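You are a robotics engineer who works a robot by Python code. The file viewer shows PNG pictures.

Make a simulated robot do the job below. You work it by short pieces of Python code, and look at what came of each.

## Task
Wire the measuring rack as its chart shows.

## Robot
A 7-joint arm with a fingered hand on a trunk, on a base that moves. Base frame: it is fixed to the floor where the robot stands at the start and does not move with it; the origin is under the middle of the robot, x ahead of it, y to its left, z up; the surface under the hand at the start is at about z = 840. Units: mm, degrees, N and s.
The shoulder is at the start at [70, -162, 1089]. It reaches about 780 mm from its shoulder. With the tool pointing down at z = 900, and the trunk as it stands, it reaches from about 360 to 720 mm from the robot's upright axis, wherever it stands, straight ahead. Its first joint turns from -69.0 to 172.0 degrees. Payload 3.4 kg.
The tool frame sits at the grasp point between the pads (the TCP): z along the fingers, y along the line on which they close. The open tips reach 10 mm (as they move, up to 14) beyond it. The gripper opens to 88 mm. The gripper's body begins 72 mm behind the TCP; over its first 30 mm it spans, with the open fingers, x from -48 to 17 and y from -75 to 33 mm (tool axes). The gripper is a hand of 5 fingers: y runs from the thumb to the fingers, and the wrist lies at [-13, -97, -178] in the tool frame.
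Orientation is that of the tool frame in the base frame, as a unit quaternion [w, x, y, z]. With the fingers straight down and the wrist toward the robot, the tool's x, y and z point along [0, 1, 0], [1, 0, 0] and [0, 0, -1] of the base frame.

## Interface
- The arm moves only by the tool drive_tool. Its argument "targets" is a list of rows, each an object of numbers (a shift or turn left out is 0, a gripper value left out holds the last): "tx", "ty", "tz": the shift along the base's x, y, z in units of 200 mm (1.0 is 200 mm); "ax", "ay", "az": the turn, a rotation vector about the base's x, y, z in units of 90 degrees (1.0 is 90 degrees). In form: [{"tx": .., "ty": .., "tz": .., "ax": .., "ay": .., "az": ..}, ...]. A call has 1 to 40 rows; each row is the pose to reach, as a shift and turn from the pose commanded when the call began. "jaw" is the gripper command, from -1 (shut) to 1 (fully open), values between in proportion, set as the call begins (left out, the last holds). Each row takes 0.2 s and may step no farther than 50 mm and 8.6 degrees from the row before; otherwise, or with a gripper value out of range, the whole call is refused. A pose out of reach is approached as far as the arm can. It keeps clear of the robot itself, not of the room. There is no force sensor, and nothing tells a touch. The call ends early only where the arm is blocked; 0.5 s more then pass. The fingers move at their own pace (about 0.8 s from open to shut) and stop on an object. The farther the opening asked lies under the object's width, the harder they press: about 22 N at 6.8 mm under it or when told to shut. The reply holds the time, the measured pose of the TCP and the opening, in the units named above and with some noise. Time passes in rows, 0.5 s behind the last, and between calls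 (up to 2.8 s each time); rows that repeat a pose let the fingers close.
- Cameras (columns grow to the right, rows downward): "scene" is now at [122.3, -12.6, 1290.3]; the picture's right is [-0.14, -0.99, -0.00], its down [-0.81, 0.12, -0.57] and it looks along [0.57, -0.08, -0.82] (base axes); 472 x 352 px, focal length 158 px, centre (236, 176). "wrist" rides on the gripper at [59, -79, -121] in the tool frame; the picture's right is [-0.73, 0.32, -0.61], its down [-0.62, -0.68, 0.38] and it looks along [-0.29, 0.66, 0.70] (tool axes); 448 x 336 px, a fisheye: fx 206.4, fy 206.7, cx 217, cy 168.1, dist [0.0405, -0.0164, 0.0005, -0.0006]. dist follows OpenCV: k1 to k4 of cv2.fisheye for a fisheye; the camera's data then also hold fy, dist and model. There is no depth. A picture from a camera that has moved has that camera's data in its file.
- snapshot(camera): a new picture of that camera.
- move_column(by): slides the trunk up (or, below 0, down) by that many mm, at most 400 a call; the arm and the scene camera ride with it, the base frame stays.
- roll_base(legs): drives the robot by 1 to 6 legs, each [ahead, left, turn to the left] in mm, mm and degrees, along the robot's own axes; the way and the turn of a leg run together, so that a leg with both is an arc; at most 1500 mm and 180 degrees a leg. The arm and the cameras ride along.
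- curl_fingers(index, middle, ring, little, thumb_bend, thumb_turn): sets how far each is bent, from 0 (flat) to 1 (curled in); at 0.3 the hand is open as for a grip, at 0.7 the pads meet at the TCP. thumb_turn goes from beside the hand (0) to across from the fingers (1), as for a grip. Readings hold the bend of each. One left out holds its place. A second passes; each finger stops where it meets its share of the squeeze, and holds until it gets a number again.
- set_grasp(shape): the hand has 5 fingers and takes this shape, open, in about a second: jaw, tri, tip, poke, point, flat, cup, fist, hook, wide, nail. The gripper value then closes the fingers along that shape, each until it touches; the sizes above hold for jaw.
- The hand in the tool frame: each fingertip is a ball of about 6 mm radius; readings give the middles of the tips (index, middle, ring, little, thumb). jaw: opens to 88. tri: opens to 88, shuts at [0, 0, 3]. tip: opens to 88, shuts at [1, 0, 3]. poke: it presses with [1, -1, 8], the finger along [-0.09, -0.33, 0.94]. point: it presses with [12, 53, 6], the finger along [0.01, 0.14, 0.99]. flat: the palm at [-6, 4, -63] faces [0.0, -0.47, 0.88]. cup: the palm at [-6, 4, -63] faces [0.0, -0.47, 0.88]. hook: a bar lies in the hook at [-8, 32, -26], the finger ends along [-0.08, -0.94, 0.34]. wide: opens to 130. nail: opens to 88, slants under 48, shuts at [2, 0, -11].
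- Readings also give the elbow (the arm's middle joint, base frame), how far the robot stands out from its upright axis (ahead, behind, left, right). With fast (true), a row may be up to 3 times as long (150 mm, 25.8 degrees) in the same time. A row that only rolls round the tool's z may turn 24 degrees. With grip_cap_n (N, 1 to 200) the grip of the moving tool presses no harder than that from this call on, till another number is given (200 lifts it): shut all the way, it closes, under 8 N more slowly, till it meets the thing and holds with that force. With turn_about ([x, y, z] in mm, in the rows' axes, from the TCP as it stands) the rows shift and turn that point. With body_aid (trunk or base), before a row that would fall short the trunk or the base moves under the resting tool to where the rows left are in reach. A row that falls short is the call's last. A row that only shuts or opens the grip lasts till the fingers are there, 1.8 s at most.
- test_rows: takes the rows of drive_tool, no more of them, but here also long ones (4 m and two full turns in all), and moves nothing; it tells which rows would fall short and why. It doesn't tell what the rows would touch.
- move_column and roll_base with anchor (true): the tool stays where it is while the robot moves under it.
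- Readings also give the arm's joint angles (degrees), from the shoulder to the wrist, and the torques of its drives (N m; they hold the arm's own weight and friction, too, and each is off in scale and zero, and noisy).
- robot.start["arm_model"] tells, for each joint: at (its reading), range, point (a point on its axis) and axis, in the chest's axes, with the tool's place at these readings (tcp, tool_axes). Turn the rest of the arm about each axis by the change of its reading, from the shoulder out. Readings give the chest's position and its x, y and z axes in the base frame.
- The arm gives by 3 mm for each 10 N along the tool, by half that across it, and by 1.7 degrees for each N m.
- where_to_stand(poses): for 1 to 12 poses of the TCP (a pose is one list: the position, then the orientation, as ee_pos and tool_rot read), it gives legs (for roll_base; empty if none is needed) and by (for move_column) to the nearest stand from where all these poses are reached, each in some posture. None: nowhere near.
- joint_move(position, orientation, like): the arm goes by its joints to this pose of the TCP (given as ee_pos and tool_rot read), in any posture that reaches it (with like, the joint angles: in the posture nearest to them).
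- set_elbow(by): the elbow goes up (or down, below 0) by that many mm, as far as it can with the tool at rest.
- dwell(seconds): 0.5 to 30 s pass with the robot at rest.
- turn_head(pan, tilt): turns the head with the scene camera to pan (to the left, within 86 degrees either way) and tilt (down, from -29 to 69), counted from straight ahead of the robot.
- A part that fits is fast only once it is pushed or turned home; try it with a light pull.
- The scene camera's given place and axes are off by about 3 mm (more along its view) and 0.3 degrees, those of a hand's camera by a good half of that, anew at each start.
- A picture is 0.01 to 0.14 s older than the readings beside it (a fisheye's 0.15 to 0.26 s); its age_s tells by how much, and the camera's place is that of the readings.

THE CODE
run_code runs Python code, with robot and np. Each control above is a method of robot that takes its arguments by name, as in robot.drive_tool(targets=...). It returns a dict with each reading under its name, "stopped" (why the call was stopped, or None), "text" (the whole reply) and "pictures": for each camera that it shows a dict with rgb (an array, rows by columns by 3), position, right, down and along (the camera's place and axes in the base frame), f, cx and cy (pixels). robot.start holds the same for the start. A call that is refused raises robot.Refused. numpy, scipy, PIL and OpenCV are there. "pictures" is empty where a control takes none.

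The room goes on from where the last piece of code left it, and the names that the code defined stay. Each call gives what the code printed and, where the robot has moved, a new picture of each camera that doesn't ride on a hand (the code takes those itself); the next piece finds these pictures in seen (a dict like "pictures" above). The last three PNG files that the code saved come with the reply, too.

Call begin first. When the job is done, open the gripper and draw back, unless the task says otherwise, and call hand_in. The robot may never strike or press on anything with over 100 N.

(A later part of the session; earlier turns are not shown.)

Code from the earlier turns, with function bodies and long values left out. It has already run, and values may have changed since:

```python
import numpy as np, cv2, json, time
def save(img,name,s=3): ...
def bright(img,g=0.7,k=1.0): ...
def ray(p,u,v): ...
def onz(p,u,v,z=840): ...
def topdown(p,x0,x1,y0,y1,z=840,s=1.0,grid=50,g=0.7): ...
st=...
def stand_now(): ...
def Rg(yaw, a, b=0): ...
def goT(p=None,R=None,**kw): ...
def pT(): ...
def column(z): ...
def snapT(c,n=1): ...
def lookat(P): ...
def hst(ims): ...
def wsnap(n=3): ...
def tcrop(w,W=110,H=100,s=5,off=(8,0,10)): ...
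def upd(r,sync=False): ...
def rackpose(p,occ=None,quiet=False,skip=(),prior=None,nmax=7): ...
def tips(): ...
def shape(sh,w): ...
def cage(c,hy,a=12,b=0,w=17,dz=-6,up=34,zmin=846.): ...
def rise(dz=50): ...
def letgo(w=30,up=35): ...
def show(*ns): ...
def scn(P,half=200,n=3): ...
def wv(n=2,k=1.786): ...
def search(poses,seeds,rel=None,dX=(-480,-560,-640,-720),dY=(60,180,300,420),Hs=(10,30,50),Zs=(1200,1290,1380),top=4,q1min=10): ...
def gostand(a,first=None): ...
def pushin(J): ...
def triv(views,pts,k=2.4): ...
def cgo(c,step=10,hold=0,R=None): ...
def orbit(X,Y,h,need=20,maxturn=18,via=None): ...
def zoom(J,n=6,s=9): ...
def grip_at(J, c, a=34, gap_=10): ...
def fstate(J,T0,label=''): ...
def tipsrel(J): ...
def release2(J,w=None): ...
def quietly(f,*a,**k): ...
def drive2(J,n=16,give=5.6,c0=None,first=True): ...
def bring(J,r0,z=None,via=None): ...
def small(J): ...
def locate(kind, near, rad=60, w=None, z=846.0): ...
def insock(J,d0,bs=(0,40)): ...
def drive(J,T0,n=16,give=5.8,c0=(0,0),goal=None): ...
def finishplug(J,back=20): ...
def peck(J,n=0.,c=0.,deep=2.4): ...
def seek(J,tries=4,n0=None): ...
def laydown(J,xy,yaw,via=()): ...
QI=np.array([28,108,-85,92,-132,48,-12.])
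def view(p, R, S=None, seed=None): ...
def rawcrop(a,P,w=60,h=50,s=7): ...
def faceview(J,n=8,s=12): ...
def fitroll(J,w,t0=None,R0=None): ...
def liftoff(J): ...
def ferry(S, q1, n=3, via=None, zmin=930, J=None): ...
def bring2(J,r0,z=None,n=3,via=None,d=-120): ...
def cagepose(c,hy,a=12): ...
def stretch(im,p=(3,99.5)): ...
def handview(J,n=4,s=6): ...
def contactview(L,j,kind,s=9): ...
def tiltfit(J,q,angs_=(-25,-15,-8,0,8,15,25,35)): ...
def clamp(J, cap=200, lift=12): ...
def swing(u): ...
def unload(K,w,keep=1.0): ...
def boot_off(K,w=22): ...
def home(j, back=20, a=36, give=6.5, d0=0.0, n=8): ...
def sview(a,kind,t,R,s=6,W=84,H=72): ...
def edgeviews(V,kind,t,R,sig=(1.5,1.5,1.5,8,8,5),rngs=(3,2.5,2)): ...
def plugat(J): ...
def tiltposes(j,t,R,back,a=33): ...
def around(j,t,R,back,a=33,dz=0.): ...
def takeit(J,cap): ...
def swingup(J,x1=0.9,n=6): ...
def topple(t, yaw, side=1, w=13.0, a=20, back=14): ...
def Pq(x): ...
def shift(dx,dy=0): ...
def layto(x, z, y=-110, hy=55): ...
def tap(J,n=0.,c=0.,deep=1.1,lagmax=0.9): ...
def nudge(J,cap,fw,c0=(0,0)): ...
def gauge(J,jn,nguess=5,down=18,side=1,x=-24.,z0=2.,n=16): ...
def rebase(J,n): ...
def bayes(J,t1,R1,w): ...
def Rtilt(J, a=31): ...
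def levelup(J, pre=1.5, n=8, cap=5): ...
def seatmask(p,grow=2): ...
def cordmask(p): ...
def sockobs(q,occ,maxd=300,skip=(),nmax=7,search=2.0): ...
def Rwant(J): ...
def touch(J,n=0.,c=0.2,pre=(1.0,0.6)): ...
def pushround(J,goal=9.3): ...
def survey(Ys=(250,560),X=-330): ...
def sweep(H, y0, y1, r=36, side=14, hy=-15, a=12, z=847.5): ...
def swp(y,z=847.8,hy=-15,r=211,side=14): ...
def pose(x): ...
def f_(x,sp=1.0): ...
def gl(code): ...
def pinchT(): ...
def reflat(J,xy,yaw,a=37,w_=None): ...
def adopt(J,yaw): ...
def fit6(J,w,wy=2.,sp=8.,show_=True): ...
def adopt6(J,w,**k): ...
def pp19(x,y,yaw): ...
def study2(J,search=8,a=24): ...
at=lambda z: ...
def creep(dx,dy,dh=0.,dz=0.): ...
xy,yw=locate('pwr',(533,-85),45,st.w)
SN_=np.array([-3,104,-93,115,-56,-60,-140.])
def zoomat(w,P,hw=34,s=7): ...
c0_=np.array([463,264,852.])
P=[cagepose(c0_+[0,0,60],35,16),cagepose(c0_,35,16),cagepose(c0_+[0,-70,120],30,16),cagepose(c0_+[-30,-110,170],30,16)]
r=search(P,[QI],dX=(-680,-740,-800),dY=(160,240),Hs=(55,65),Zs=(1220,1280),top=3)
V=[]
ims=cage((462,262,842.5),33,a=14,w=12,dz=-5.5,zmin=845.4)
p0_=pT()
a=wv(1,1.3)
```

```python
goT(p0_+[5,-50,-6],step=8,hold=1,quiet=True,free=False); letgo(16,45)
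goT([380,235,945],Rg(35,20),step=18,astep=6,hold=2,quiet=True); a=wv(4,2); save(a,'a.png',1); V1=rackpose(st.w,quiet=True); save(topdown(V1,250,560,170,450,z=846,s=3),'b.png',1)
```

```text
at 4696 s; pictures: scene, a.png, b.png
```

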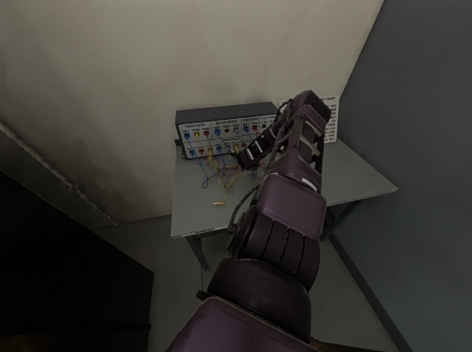

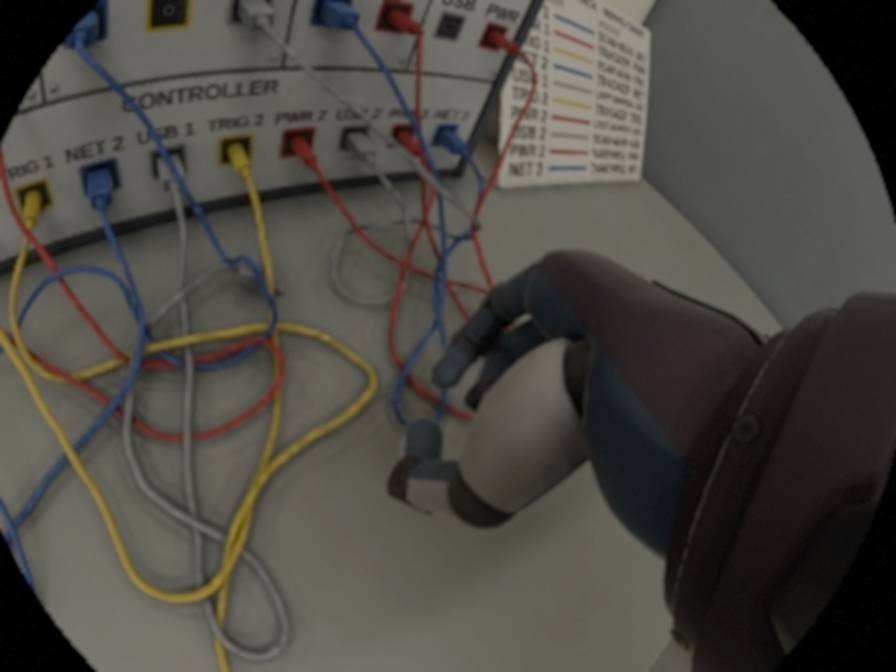

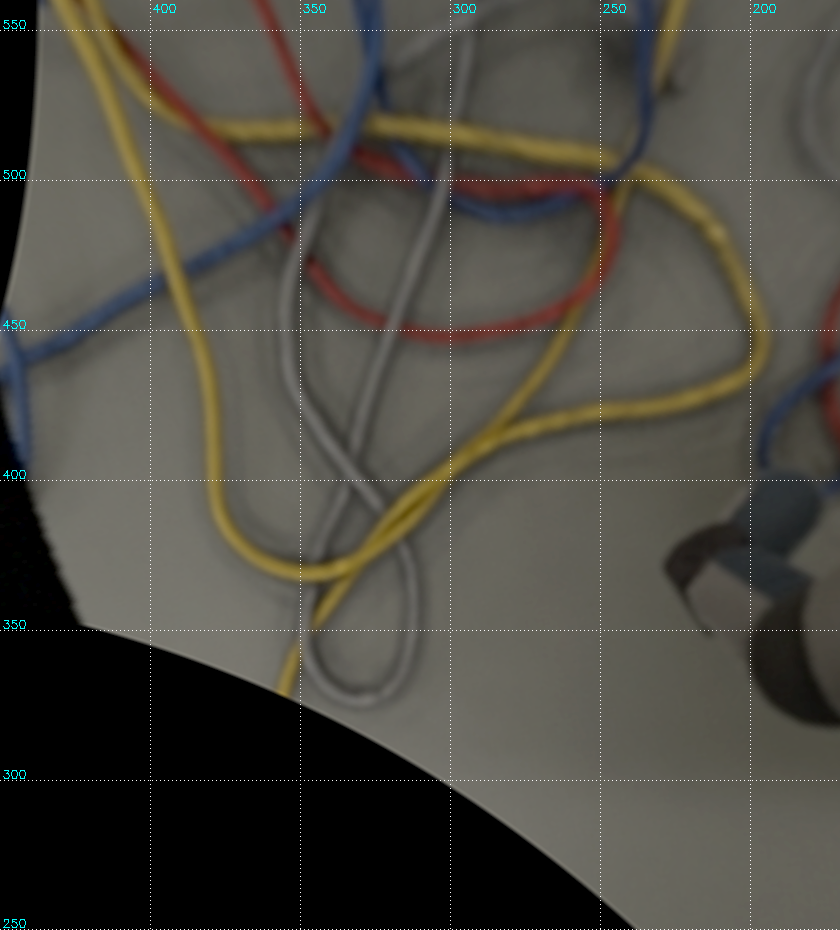

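```python
p,R=cagepose((415,243,885),58,14); goT(p,R,step=18,astep=6,hold=3,quiet=True); v_=rackpose(wsnap(3),quiet=True)
save(np.hstack([topdown(v,390,460,215,295,z=843,s=5,grid=20) for v in (V1,v_)]),'b.png',1); print(st.q.round(),V1['position'].round(),v_['position'].round())
```

```text
[  12.   90.  -70.   78. -152.   28.  -38.] [ 346.  309. 1077.] [ 362.  310. 1004.]
at 4698 s; pictures: scene, b.png
```

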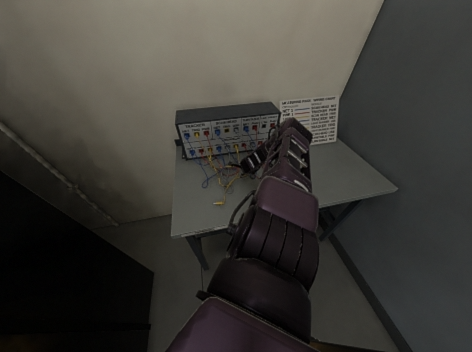

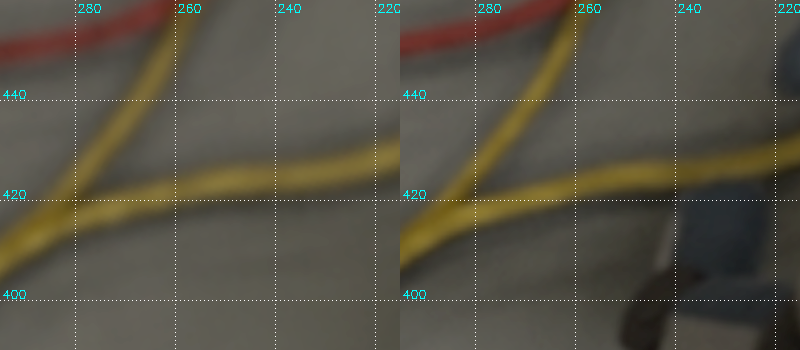

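```python
ims=cage((423,250,845),62,a=14,w=19,dz=-5.5,zmin=845.4); rise(22); ims.append(tcrop(wsnap(1),s=4)); print(tips()); save(hst(ims),'a.png',1)
p0_=pT(); S_=[]
for dp_,y_ in (((8,-50,35),52),((14,-100,60),42)):
    goT(p0_+dp_,Rg(y_,14),step=8,astep=3,hold=2,quiet=True,free=False); S_.append(scn((390,320,850),170)[:, :600])
save(np.hstack(S_),'b.png',1); save(wv(2),'c.png',1); print(tips(),pT().round())
```

```text
ix [4.0, -0.4, -11.5] th [2.9, -9.8, -12.2] d 9.5 w 0.2 [-0.2 -1.7 -1. ]
ix [4.0, -0.4, -11.5] th [3.2, -10.9, -13.0] d 10.6 w 0.2
ix [4.0, -0.4, -11.5] th [3.2, -10.9, -13.0] d 10.6 w 0.2 [438. 152. 917.]
at 4709 s; pictures: scene, a.png, b.png, c.png
```

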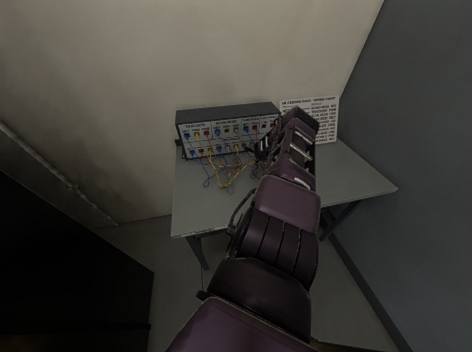

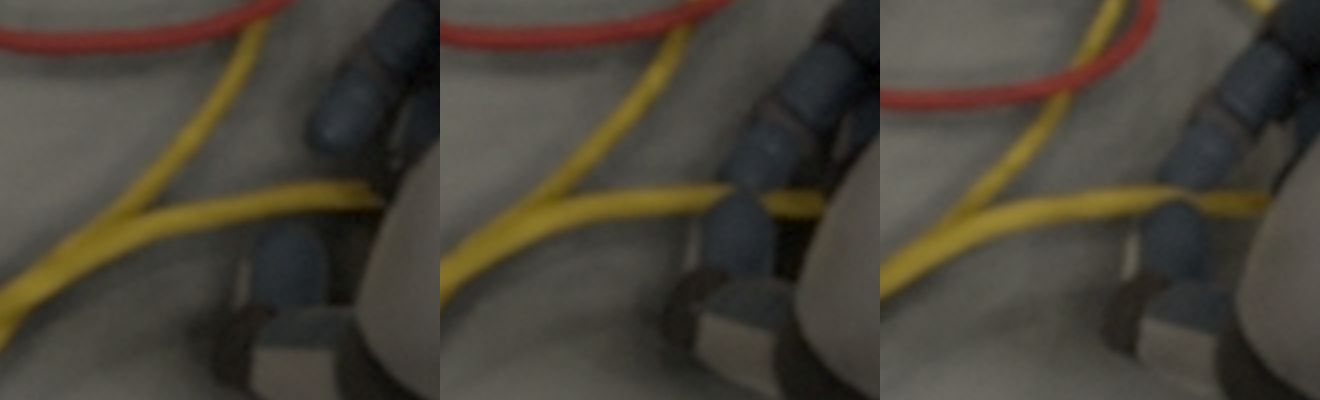

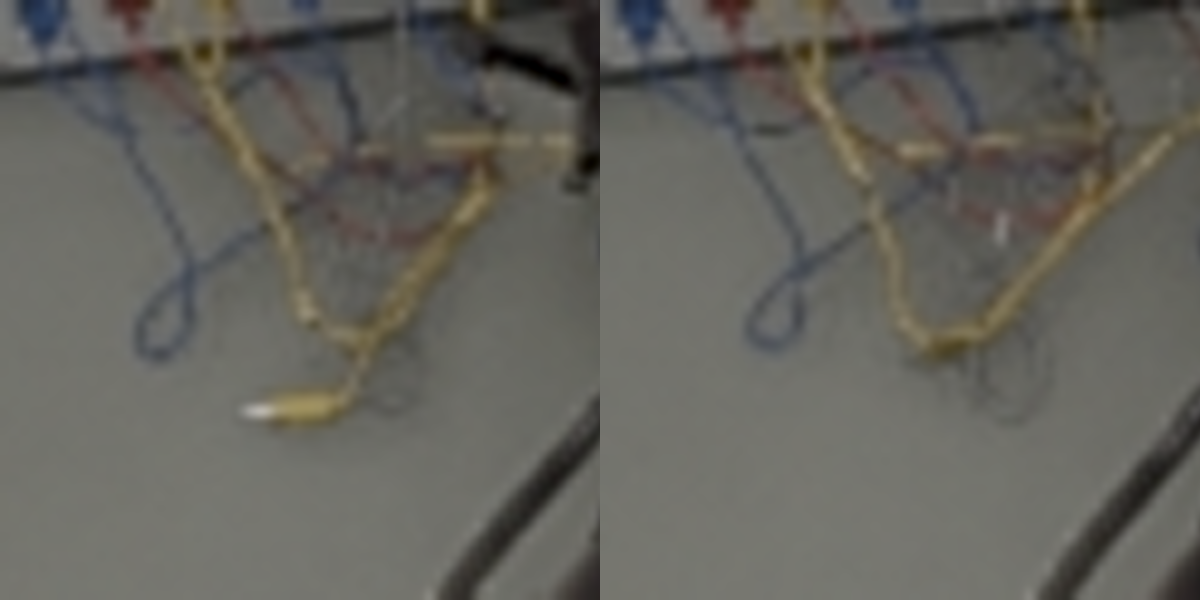

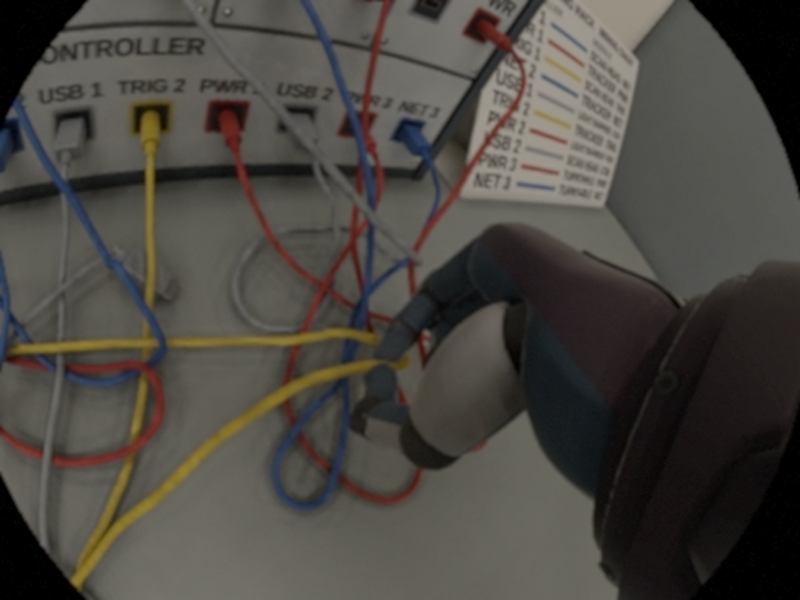

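```python
p0_=pT(); S_=[]
for dp_ in ((12,-8,28),(25,-8,58)):
    goT(p0_+dp_,step=7,hold=2,quiet=True,free=False); S_.append(scn((400,300,850),170)[:, :600])
save(np.hstack(S_),'b.png',1); save(wv(2),'c.png',1); print(tips(),pT().round())
```

```text
ix [4.0, -0.4, -11.5] th [3.2, -10.9, -13.0] d 10.6 w 0.2 [463. 144. 975.]
at 4712 s; pictures: scene, b.png, c.png
```

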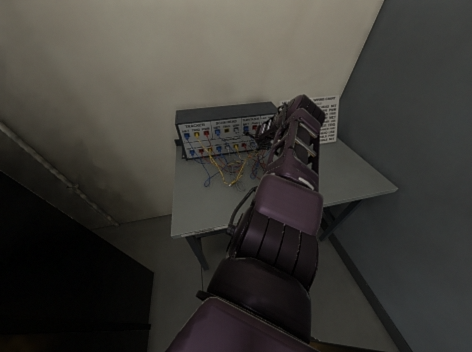

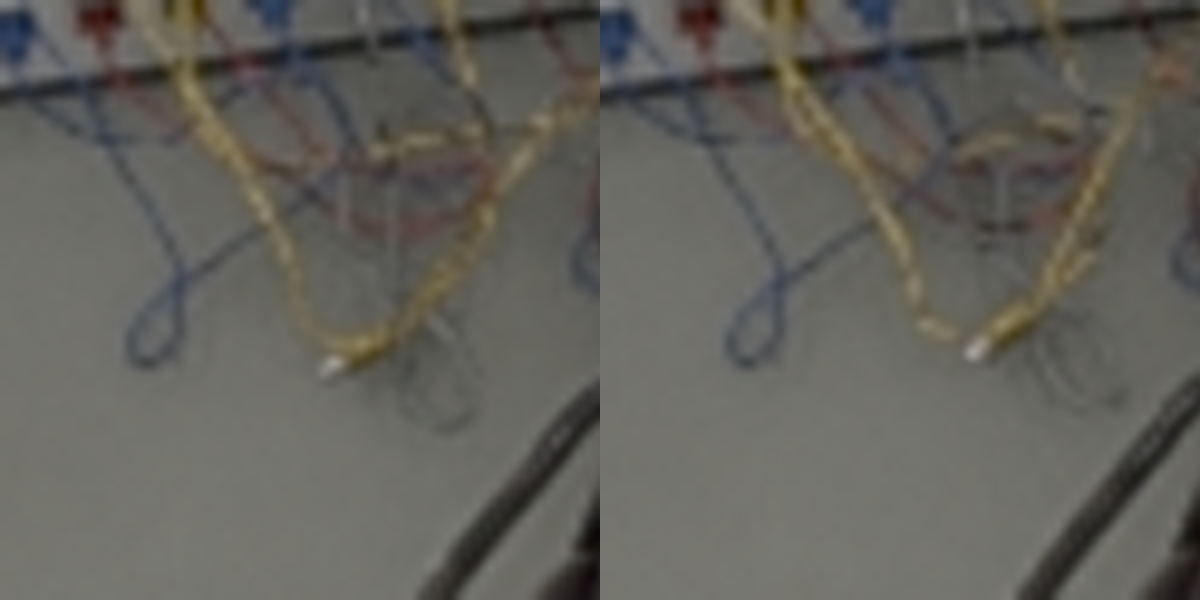

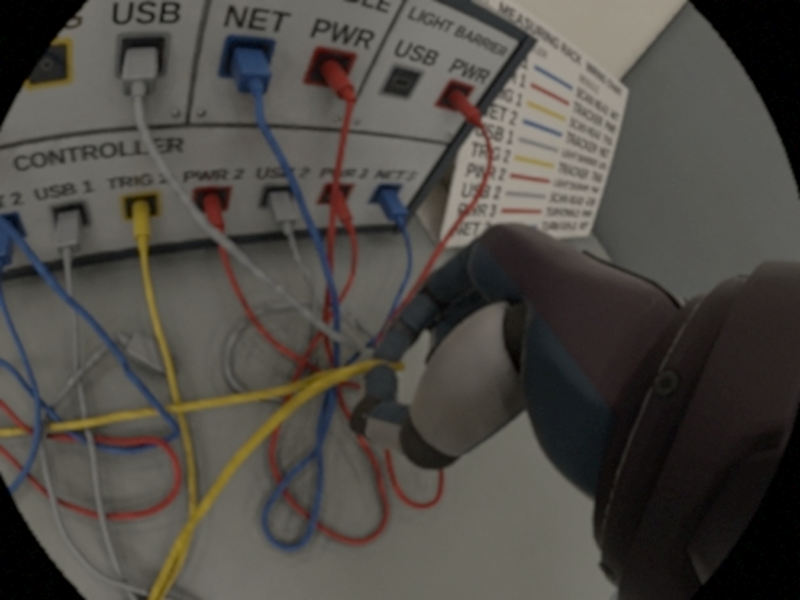

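```python
p0_=pT(); S_=[]
for dp_ in ((-8,10,35),(-20,30,70)):
    goT(p0_+dp_,step=7,hold=2,quiet=True,free=False); S_.append(scn((420,280,880),170)[:, :600])
save(np.hstack(S_),'b.png',1); save(wv(2),'c.png',1); print(tips(),pT().round())
```

```text
ix [4.0, -0.4, -11.5] th [3.2, -10.9, -13.0] d 10.6 w 0.2 [ 443.  174. 1045.]
at 4716 s; pictures: scene, b.png, c.png
```

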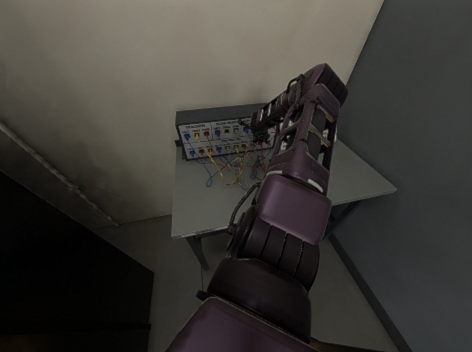

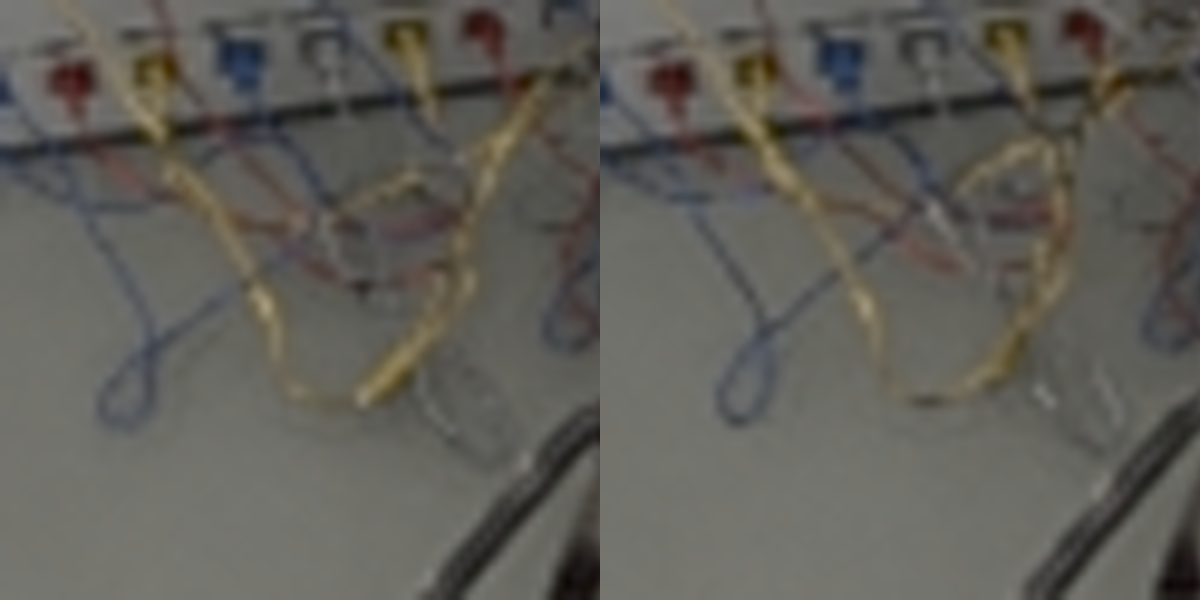

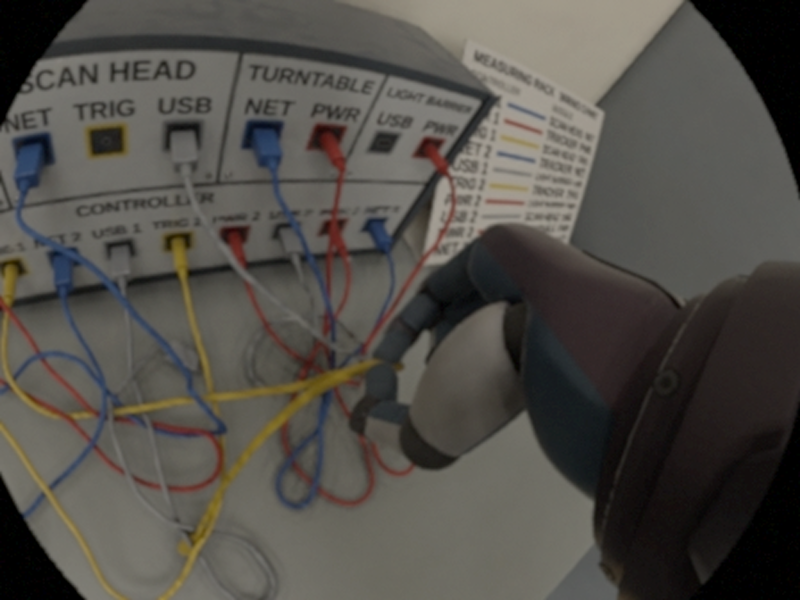

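```python
goT(pT()+[-35,20,0],step=7,hold=4,quiet=True,free=False); w=wsnap(6); c_=bright(w['rgb'][200:336,40:220]); save(cv2.resize(c_,None,fx=5,fy=5,interpolation=cv2.INTER_CUBIC),'a.png',1); save(scn((400,280,880),150),'b.png',1)
```

```text
at 4718 s; pictures: scene, a.png, b.png
```

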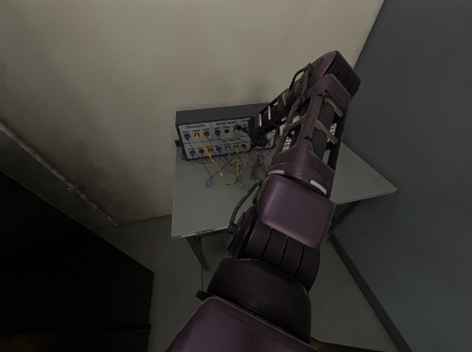

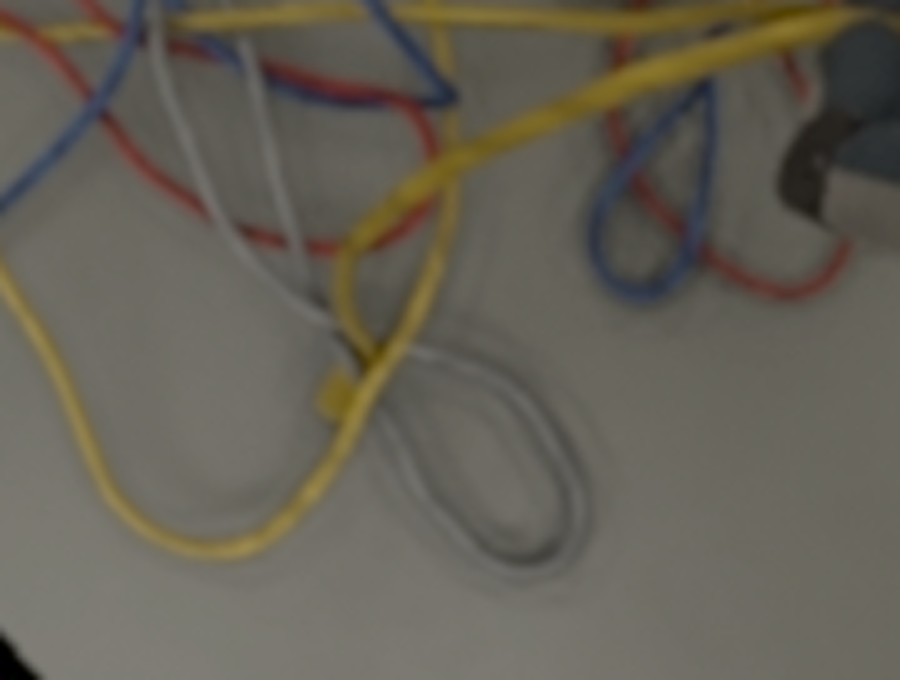

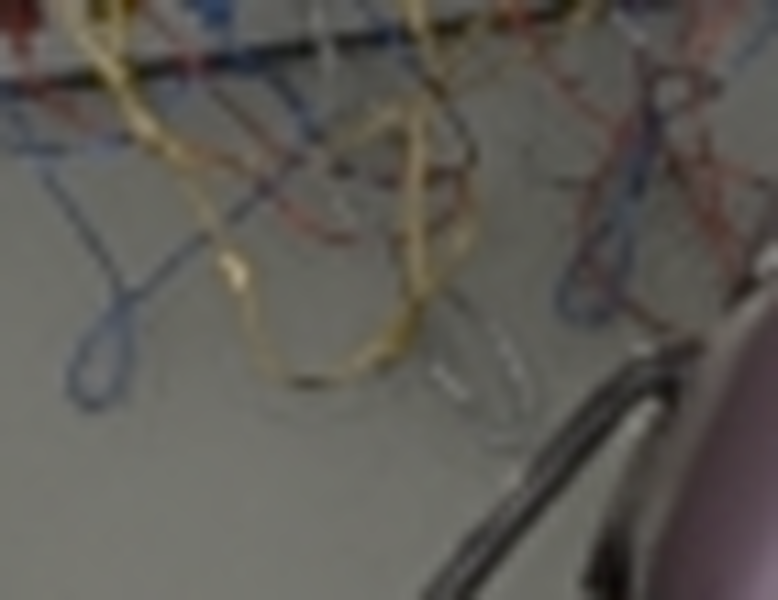

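```python
S_=[]
for p_ in ((435,250,1065),(450,300,1080)):
    goT(p_,step=9,hold=3,quiet=True,free=False); S_.append(scn((430,290,900),150)[:, 90:690])
save(np.hstack(S_),'b.png',1); save(wv(3),'c.png',1); print(tips(),pT().round(),st.q.round())
```

```text
ix [4.0, -0.4, -11.5] th [3.2, -10.9, -13.0] d 10.6 w 0.2 [ 450.  300. 1080.] [   8.  106.  -35.   89. -116.   61.  -63.]
at 4722 s; pictures: scene, b.png, c.png
```

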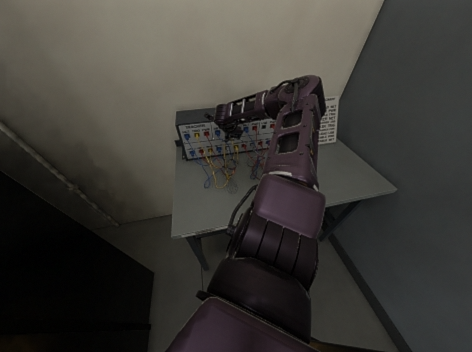

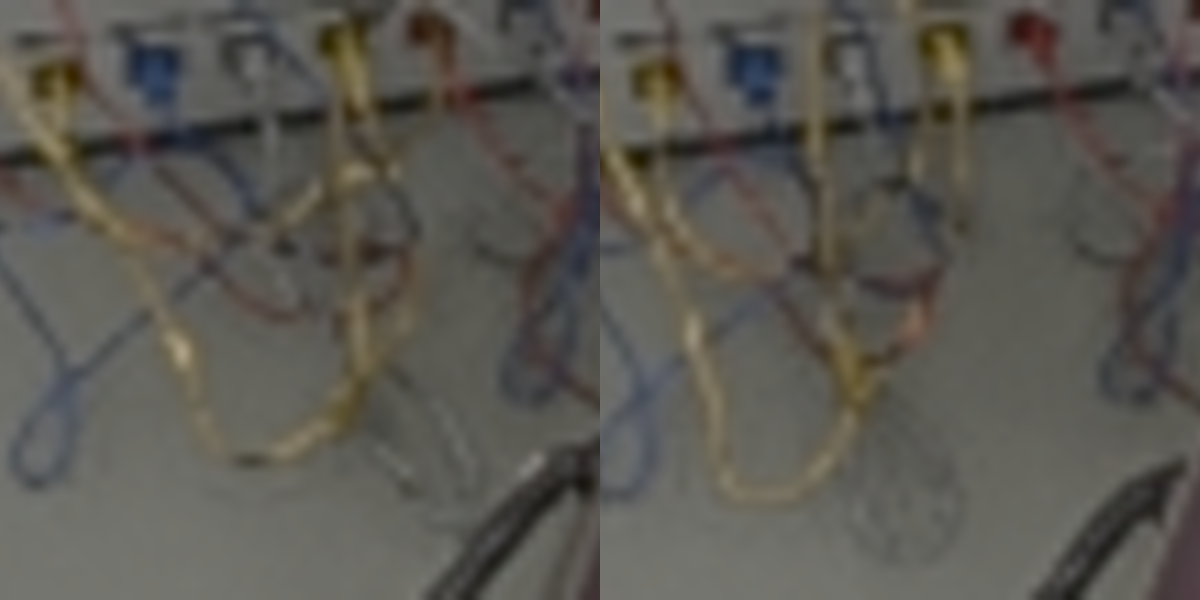

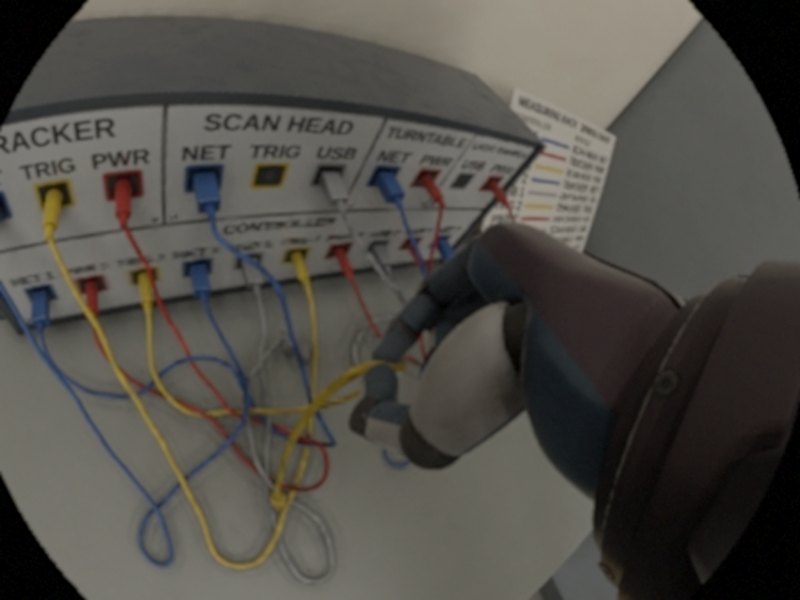

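```python
quietly(column,stand_now()[3]+50); upd(robot.dwell(seconds=1.0),True); w=wsnap(5); c_=bright(w['rgb'][160:336,60:260]); save(cv2.resize(c_,None,fx=4,fy=4,interpolation=cv2.INTER_CUBIC),'a.png',1); save(scn((430,290,920),170),'b.png',1)
```

```text
at 4725 s; pictures: scene, a.png, b.png
```

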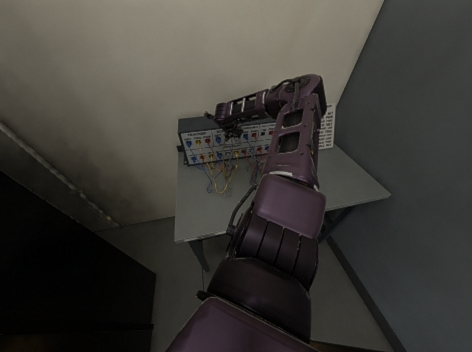

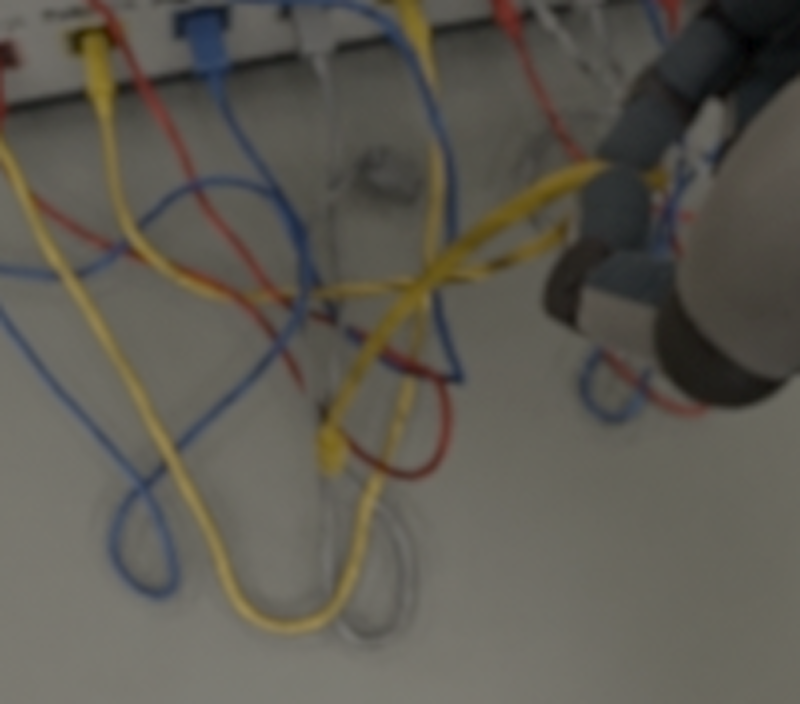

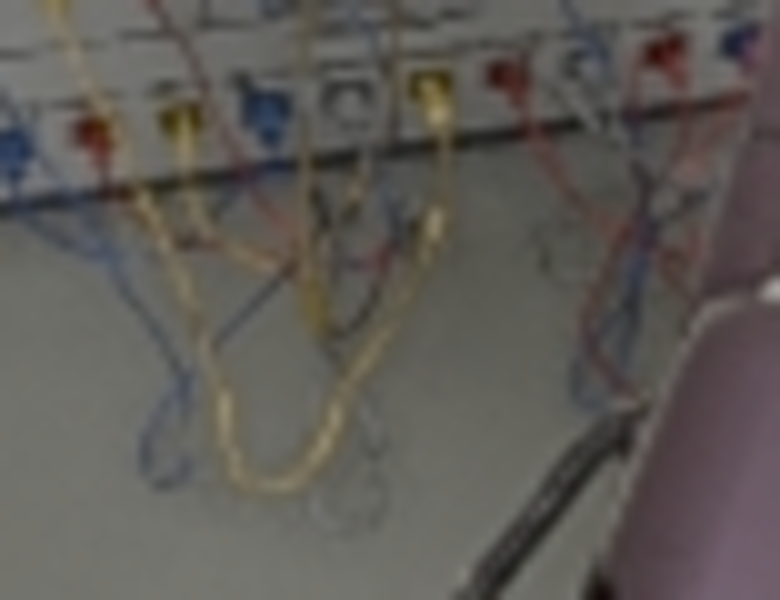

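```python
goT([400,340,1125],Rg(28,14),step=9,astep=3,hold=4,quiet=True,free=False); upd(robot.dwell(seconds=1.0),True); w=wsnap(4); sc=snapT('scene',4); print(st.q.round(),stand_now().round())
save(cv2.resize(bright(w['rgb']),None,fx=2,fy=2,interpolation=cv2.INTER_CUBIC),'a.png',1); save(cv2.resize(bright(sc['rgb'][110:230,160:300]),None,fx=6,fy=6,interpolation=cv2.INTER_CUBIC),'b.png',1); show('triv')
```

```text
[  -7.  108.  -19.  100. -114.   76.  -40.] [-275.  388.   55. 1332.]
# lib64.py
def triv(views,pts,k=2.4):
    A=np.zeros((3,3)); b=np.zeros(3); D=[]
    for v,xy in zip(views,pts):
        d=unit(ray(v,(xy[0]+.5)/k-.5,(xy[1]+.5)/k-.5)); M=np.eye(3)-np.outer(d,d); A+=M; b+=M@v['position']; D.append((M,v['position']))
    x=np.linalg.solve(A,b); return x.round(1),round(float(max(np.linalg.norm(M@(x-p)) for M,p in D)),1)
at 4728 s; pictures: scene, a.png, b.png
```

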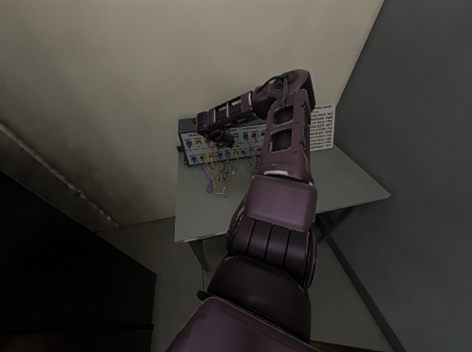

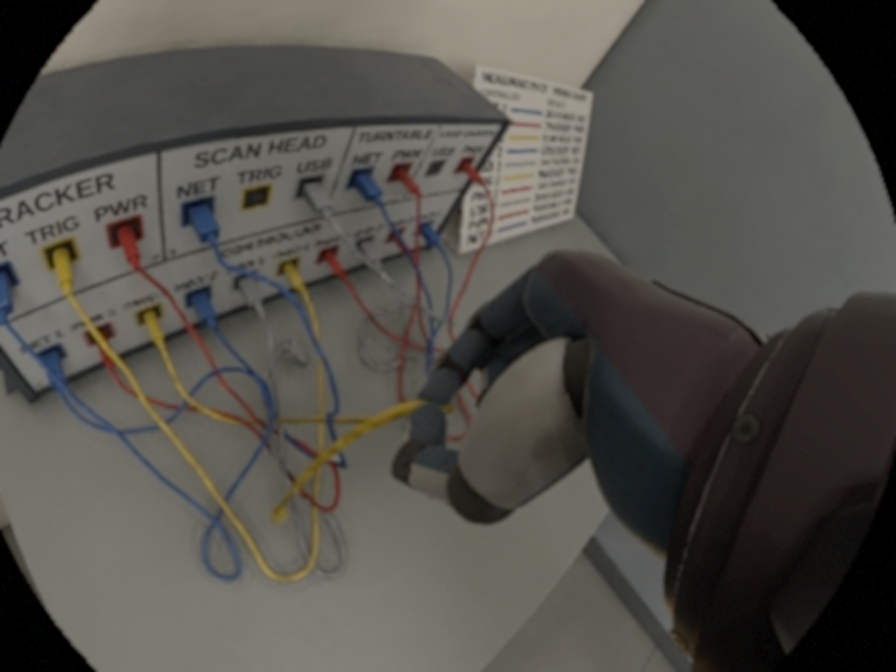

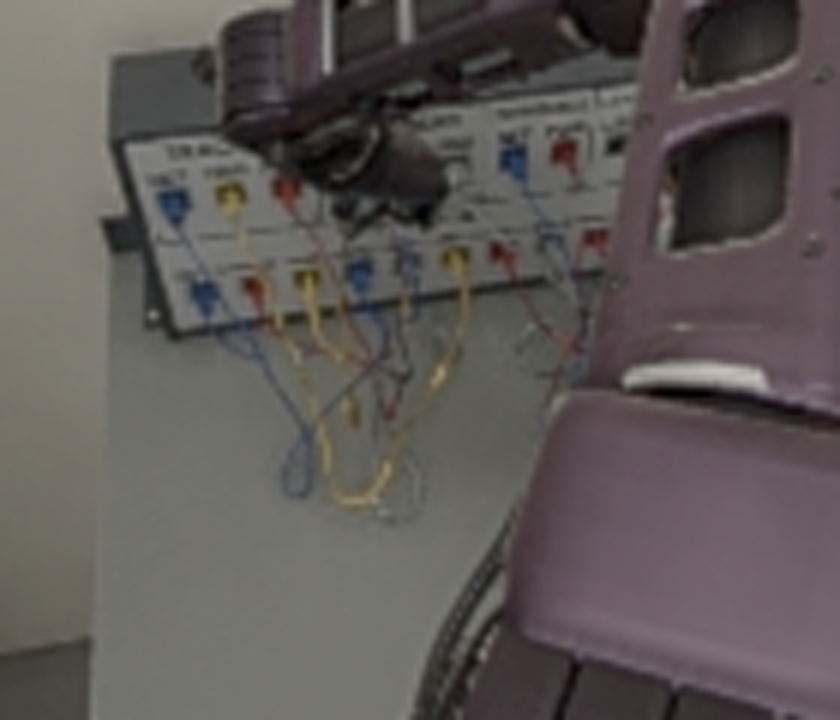

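```python
X_,e_=triv([w,sc],[(279,513),((351/6+160)*2,(412/6+110)*2)],k=2); print(X_,e_,pinchT().round(),(X_-pinchT()).round())
print(onz(w,141,289,842) if 0 else '', [np.round(w['position']+ray(w,u/2,v/2)*(842-w['position'][2])/ray(w,u/2,v/2)[2]) for u,v in ((290,578),(328,573),(228,577),(318,520))])
P=[cagepose((330,380,1110),25,14),cagepose((280,335,1000),25,14),cagepose((205,255,850),25,14)]
r=search(P,[QI],dX=(-640,-700,-760),dY=(160,240),Hs=(55,65),Zs=(1250,1330),top=4)
```

```text
[413.5 372.9 927.7] 0.4 [ 398.  346. 1140.] [  15.   27. -212.]
 [array([363., 388., 842.]), array([346., 355., 842.]), array([394., 436., 842.]), array([394., 332., 842.])]
14.6 66 (-412, 577, 55, 1250) [  3 115 -43  74 -95  55 -68] [  10   94  -94   76 -149   24    0]
19.3 66 (-412, 497, 55, 1250) [-15 119 -26  77 -93  58 -59] [  -9   95  -64   87 -143   39   -7]
12.9 66 (-412, 497, 65, 1250) [  7 120 -55  78 -91  54 -61] [  11   97 -101   84 -151   28   13]
14.7 66 (-412, 497, 65, 1330) [   9  110  -58   76 -102   52  -52] [  -4   81  -87   67 -149   26   12]
at 4728 s; pictures: none, as the robot has not moved
```

```python
creep(-130,20,0,-60)
R=Rg(38,14); P=[(300,400,1100),(297,396,1080),(285,352,1062),(271,295,1018),(260,240,945),(254,205,880)]; S_=[]
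for k,c_ in enumerate(P):
    goT(cagepose(c_,38,14)[0],R,step=12,astep=4,hold=2 if k in(0,2,4,5) else 0,quiet=True,free=False)
    if k in (2,4,5): S_.append(scn((310,350,870),170)[:, 130:630])
save(np.hstack(S_),'b.png',0.9); print(st.q.round(),tips())
```

```text
None [-404.  409.   55. 1274.] [ 403.  342. 1125.] [-48. 117.  12.  50. -91.  64. -75.]
[  -6.   94.  -60.   83. -146.   36.  -21.] ix [3.9, 0.3, -10.6] th [3.5, -8.6, -12.2] d 9.1 w 0.2
at 4747 s; pictures: scene, b.png
```

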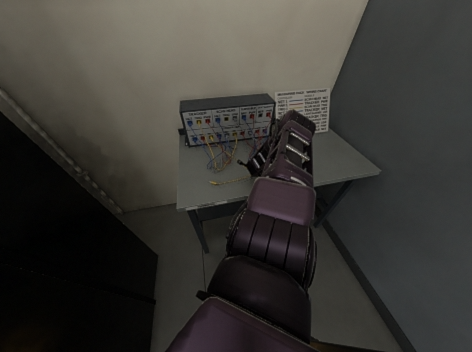

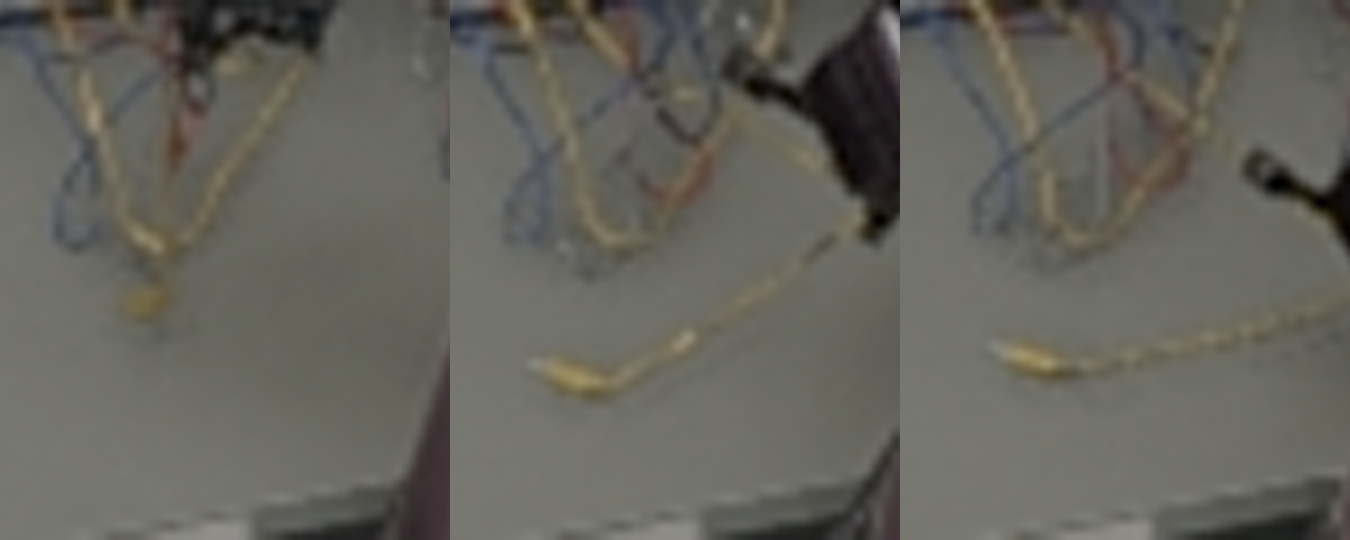

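```python
goT(cagepose((262,218,851),38,14)[0],R,step=7,hold=1,quiet=True,free=False); letgo(20,60)
view(np.array([300,360,1000.]),Rg(35,25),S=(-430,520,62,1280)); a=wv(4,2); save(a,'a.png',1); V1=rackpose(st.w,quiet=True); save(topdown(V1,190,620,180,540,z=846,s=2.2),'b.png',1)
xy,yw=locate('trig',(280,440),70,st.w); print(xy,yw)
```

```text
Traceback (most recent call last):
  File "code646", line 3, in <module>
    xy,yw=locate('trig',(280,440),70,st.w); print(xy,yw)
          ~~~~~~^^^^^^^^^^^^^^^^^^^^^^^^^^
Short: plug not found
at 4763 s; pictures: scene, a.png, b.png
```

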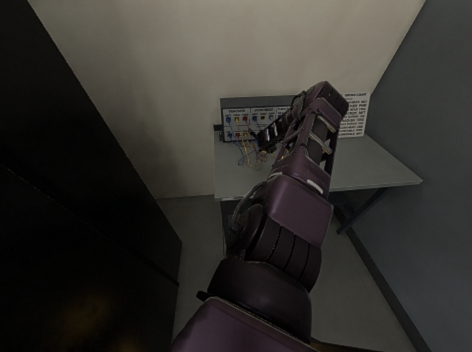

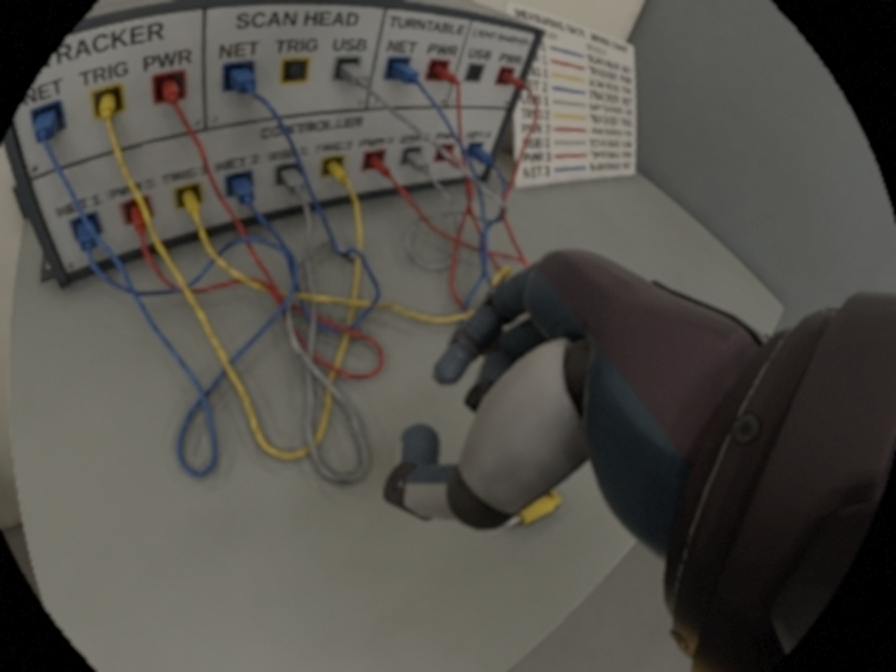

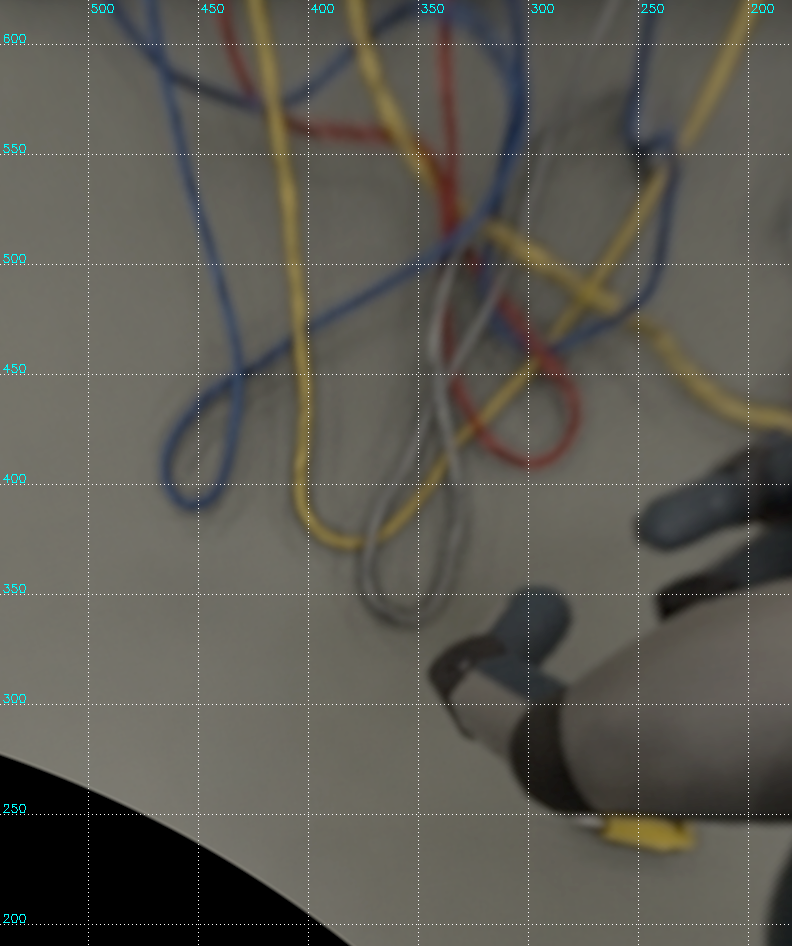

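```python
print(tips()); lookat((330,200,846)); save(scn((330,200,850),260),'c.png',1)
goT([300,130,1010],Rg(25,22),step=25,astep=6,hold=2,quiet=True); a=wv(4,2); save(a,'a.png',1); V1=rackpose(st.w,quiet=True); save(topdown(V1,170,560,-20,360,z=846,s=2.2),'b.png',1); print(st.q.round())
```

```text
ix [2.0, 16.0, -9.7] th [2.3, -17.3, -10.9] d 33.3 w 19.9
[  66.  107. -134.   42.  -56.   19. -109.]
at 4768 s; pictures: scene, c.png, a.png, b.png
```

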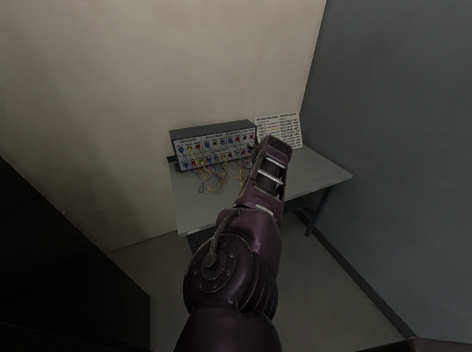

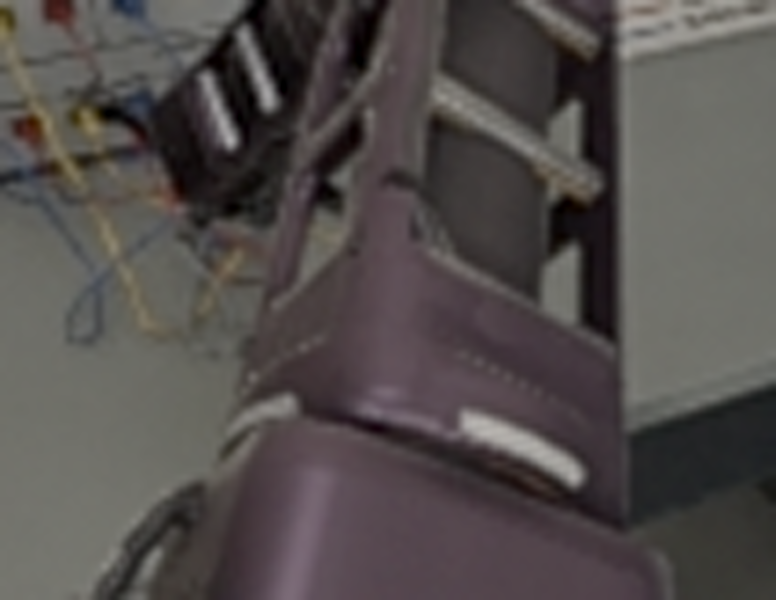

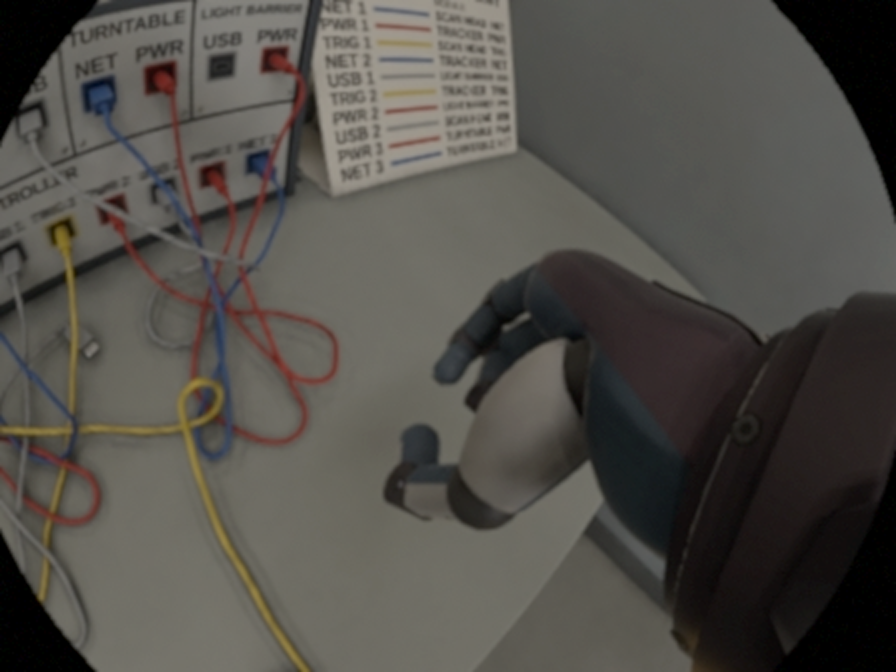

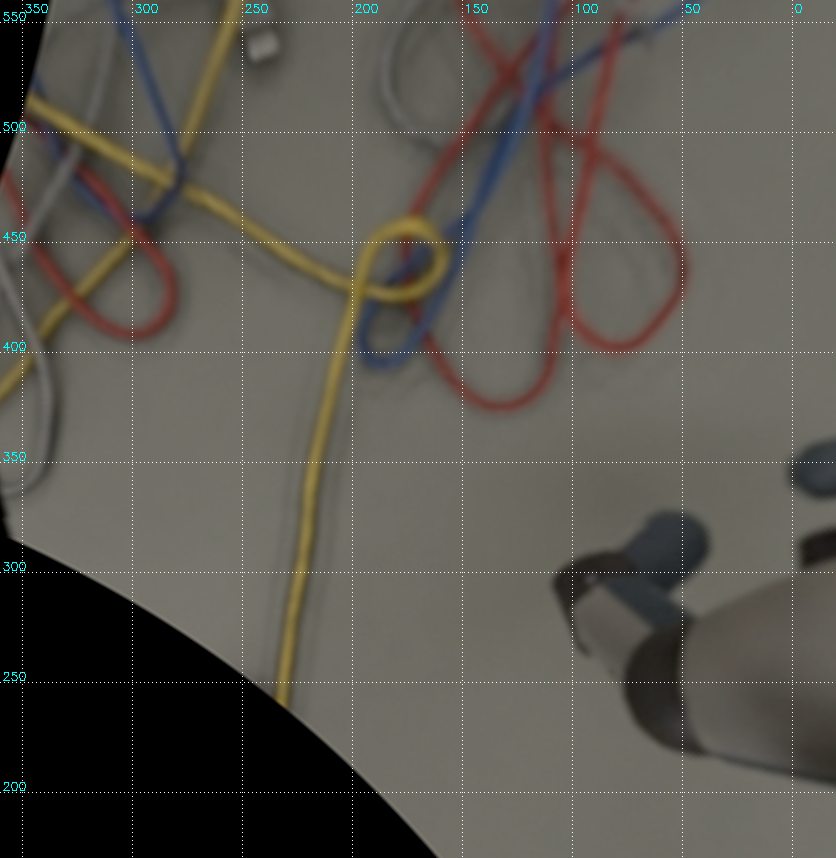

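```python
P=pp19(245,266,85)
r=search(P,[SN_,QI,np.array([34,100,-131,73,-64,-38,-97.])],dX=(-560,-640,-720),dY=(-200,-100,0,100),Hs=(75,90,105),Zs=(1200,1270),top=8)
```

```text
26.0 58 (-392, 334, 75, 1200) [  12  105 -120   86  -69  -48 -107] [  -1  117 -104   98  -67  -40 -113]
24.1 58 (-472, 334, 75, 1200) [   5   96 -116   60  -81  -44  -81] [  -2  110 -100   74  -86  -33  -87]
29.2 58 (-392, 334, 75, 1270) [  -6   90 -109   75  -61  -52 -106] [ -10  105  -98   91  -58  -44 -116]
26.5 58 (-392, 134, 90, 1270) [  -3   96  -99   87  -39  -42 -122] [ -11  108  -86   98  -31  -35 -132]
25.2 58 (-472, 334, 75, 1200) [ -12   95 -102   60  -78  -46  -81] [-12 109 -96  74 -82 -37 -86]
27.1 58 (-392, 334, 75, 1200) [ -10  102 -106   86  -65  -54 -104] [ -13  116  -99   98  -65  -46 -109]
27.5 58 (-312, 34, 105, 1270) [  -8   96  -99  102  -23  -53 -124] [ -16  109  -88  111  -17  -46 -131]
26.1 58 (-392, 334, 75, 1270) [ -16   90  -99   75  -61  -52 -106] [ -16  105  -94   91  -58  -46 -115]
at 4768 s; pictures: none, as the robot has not moved
```

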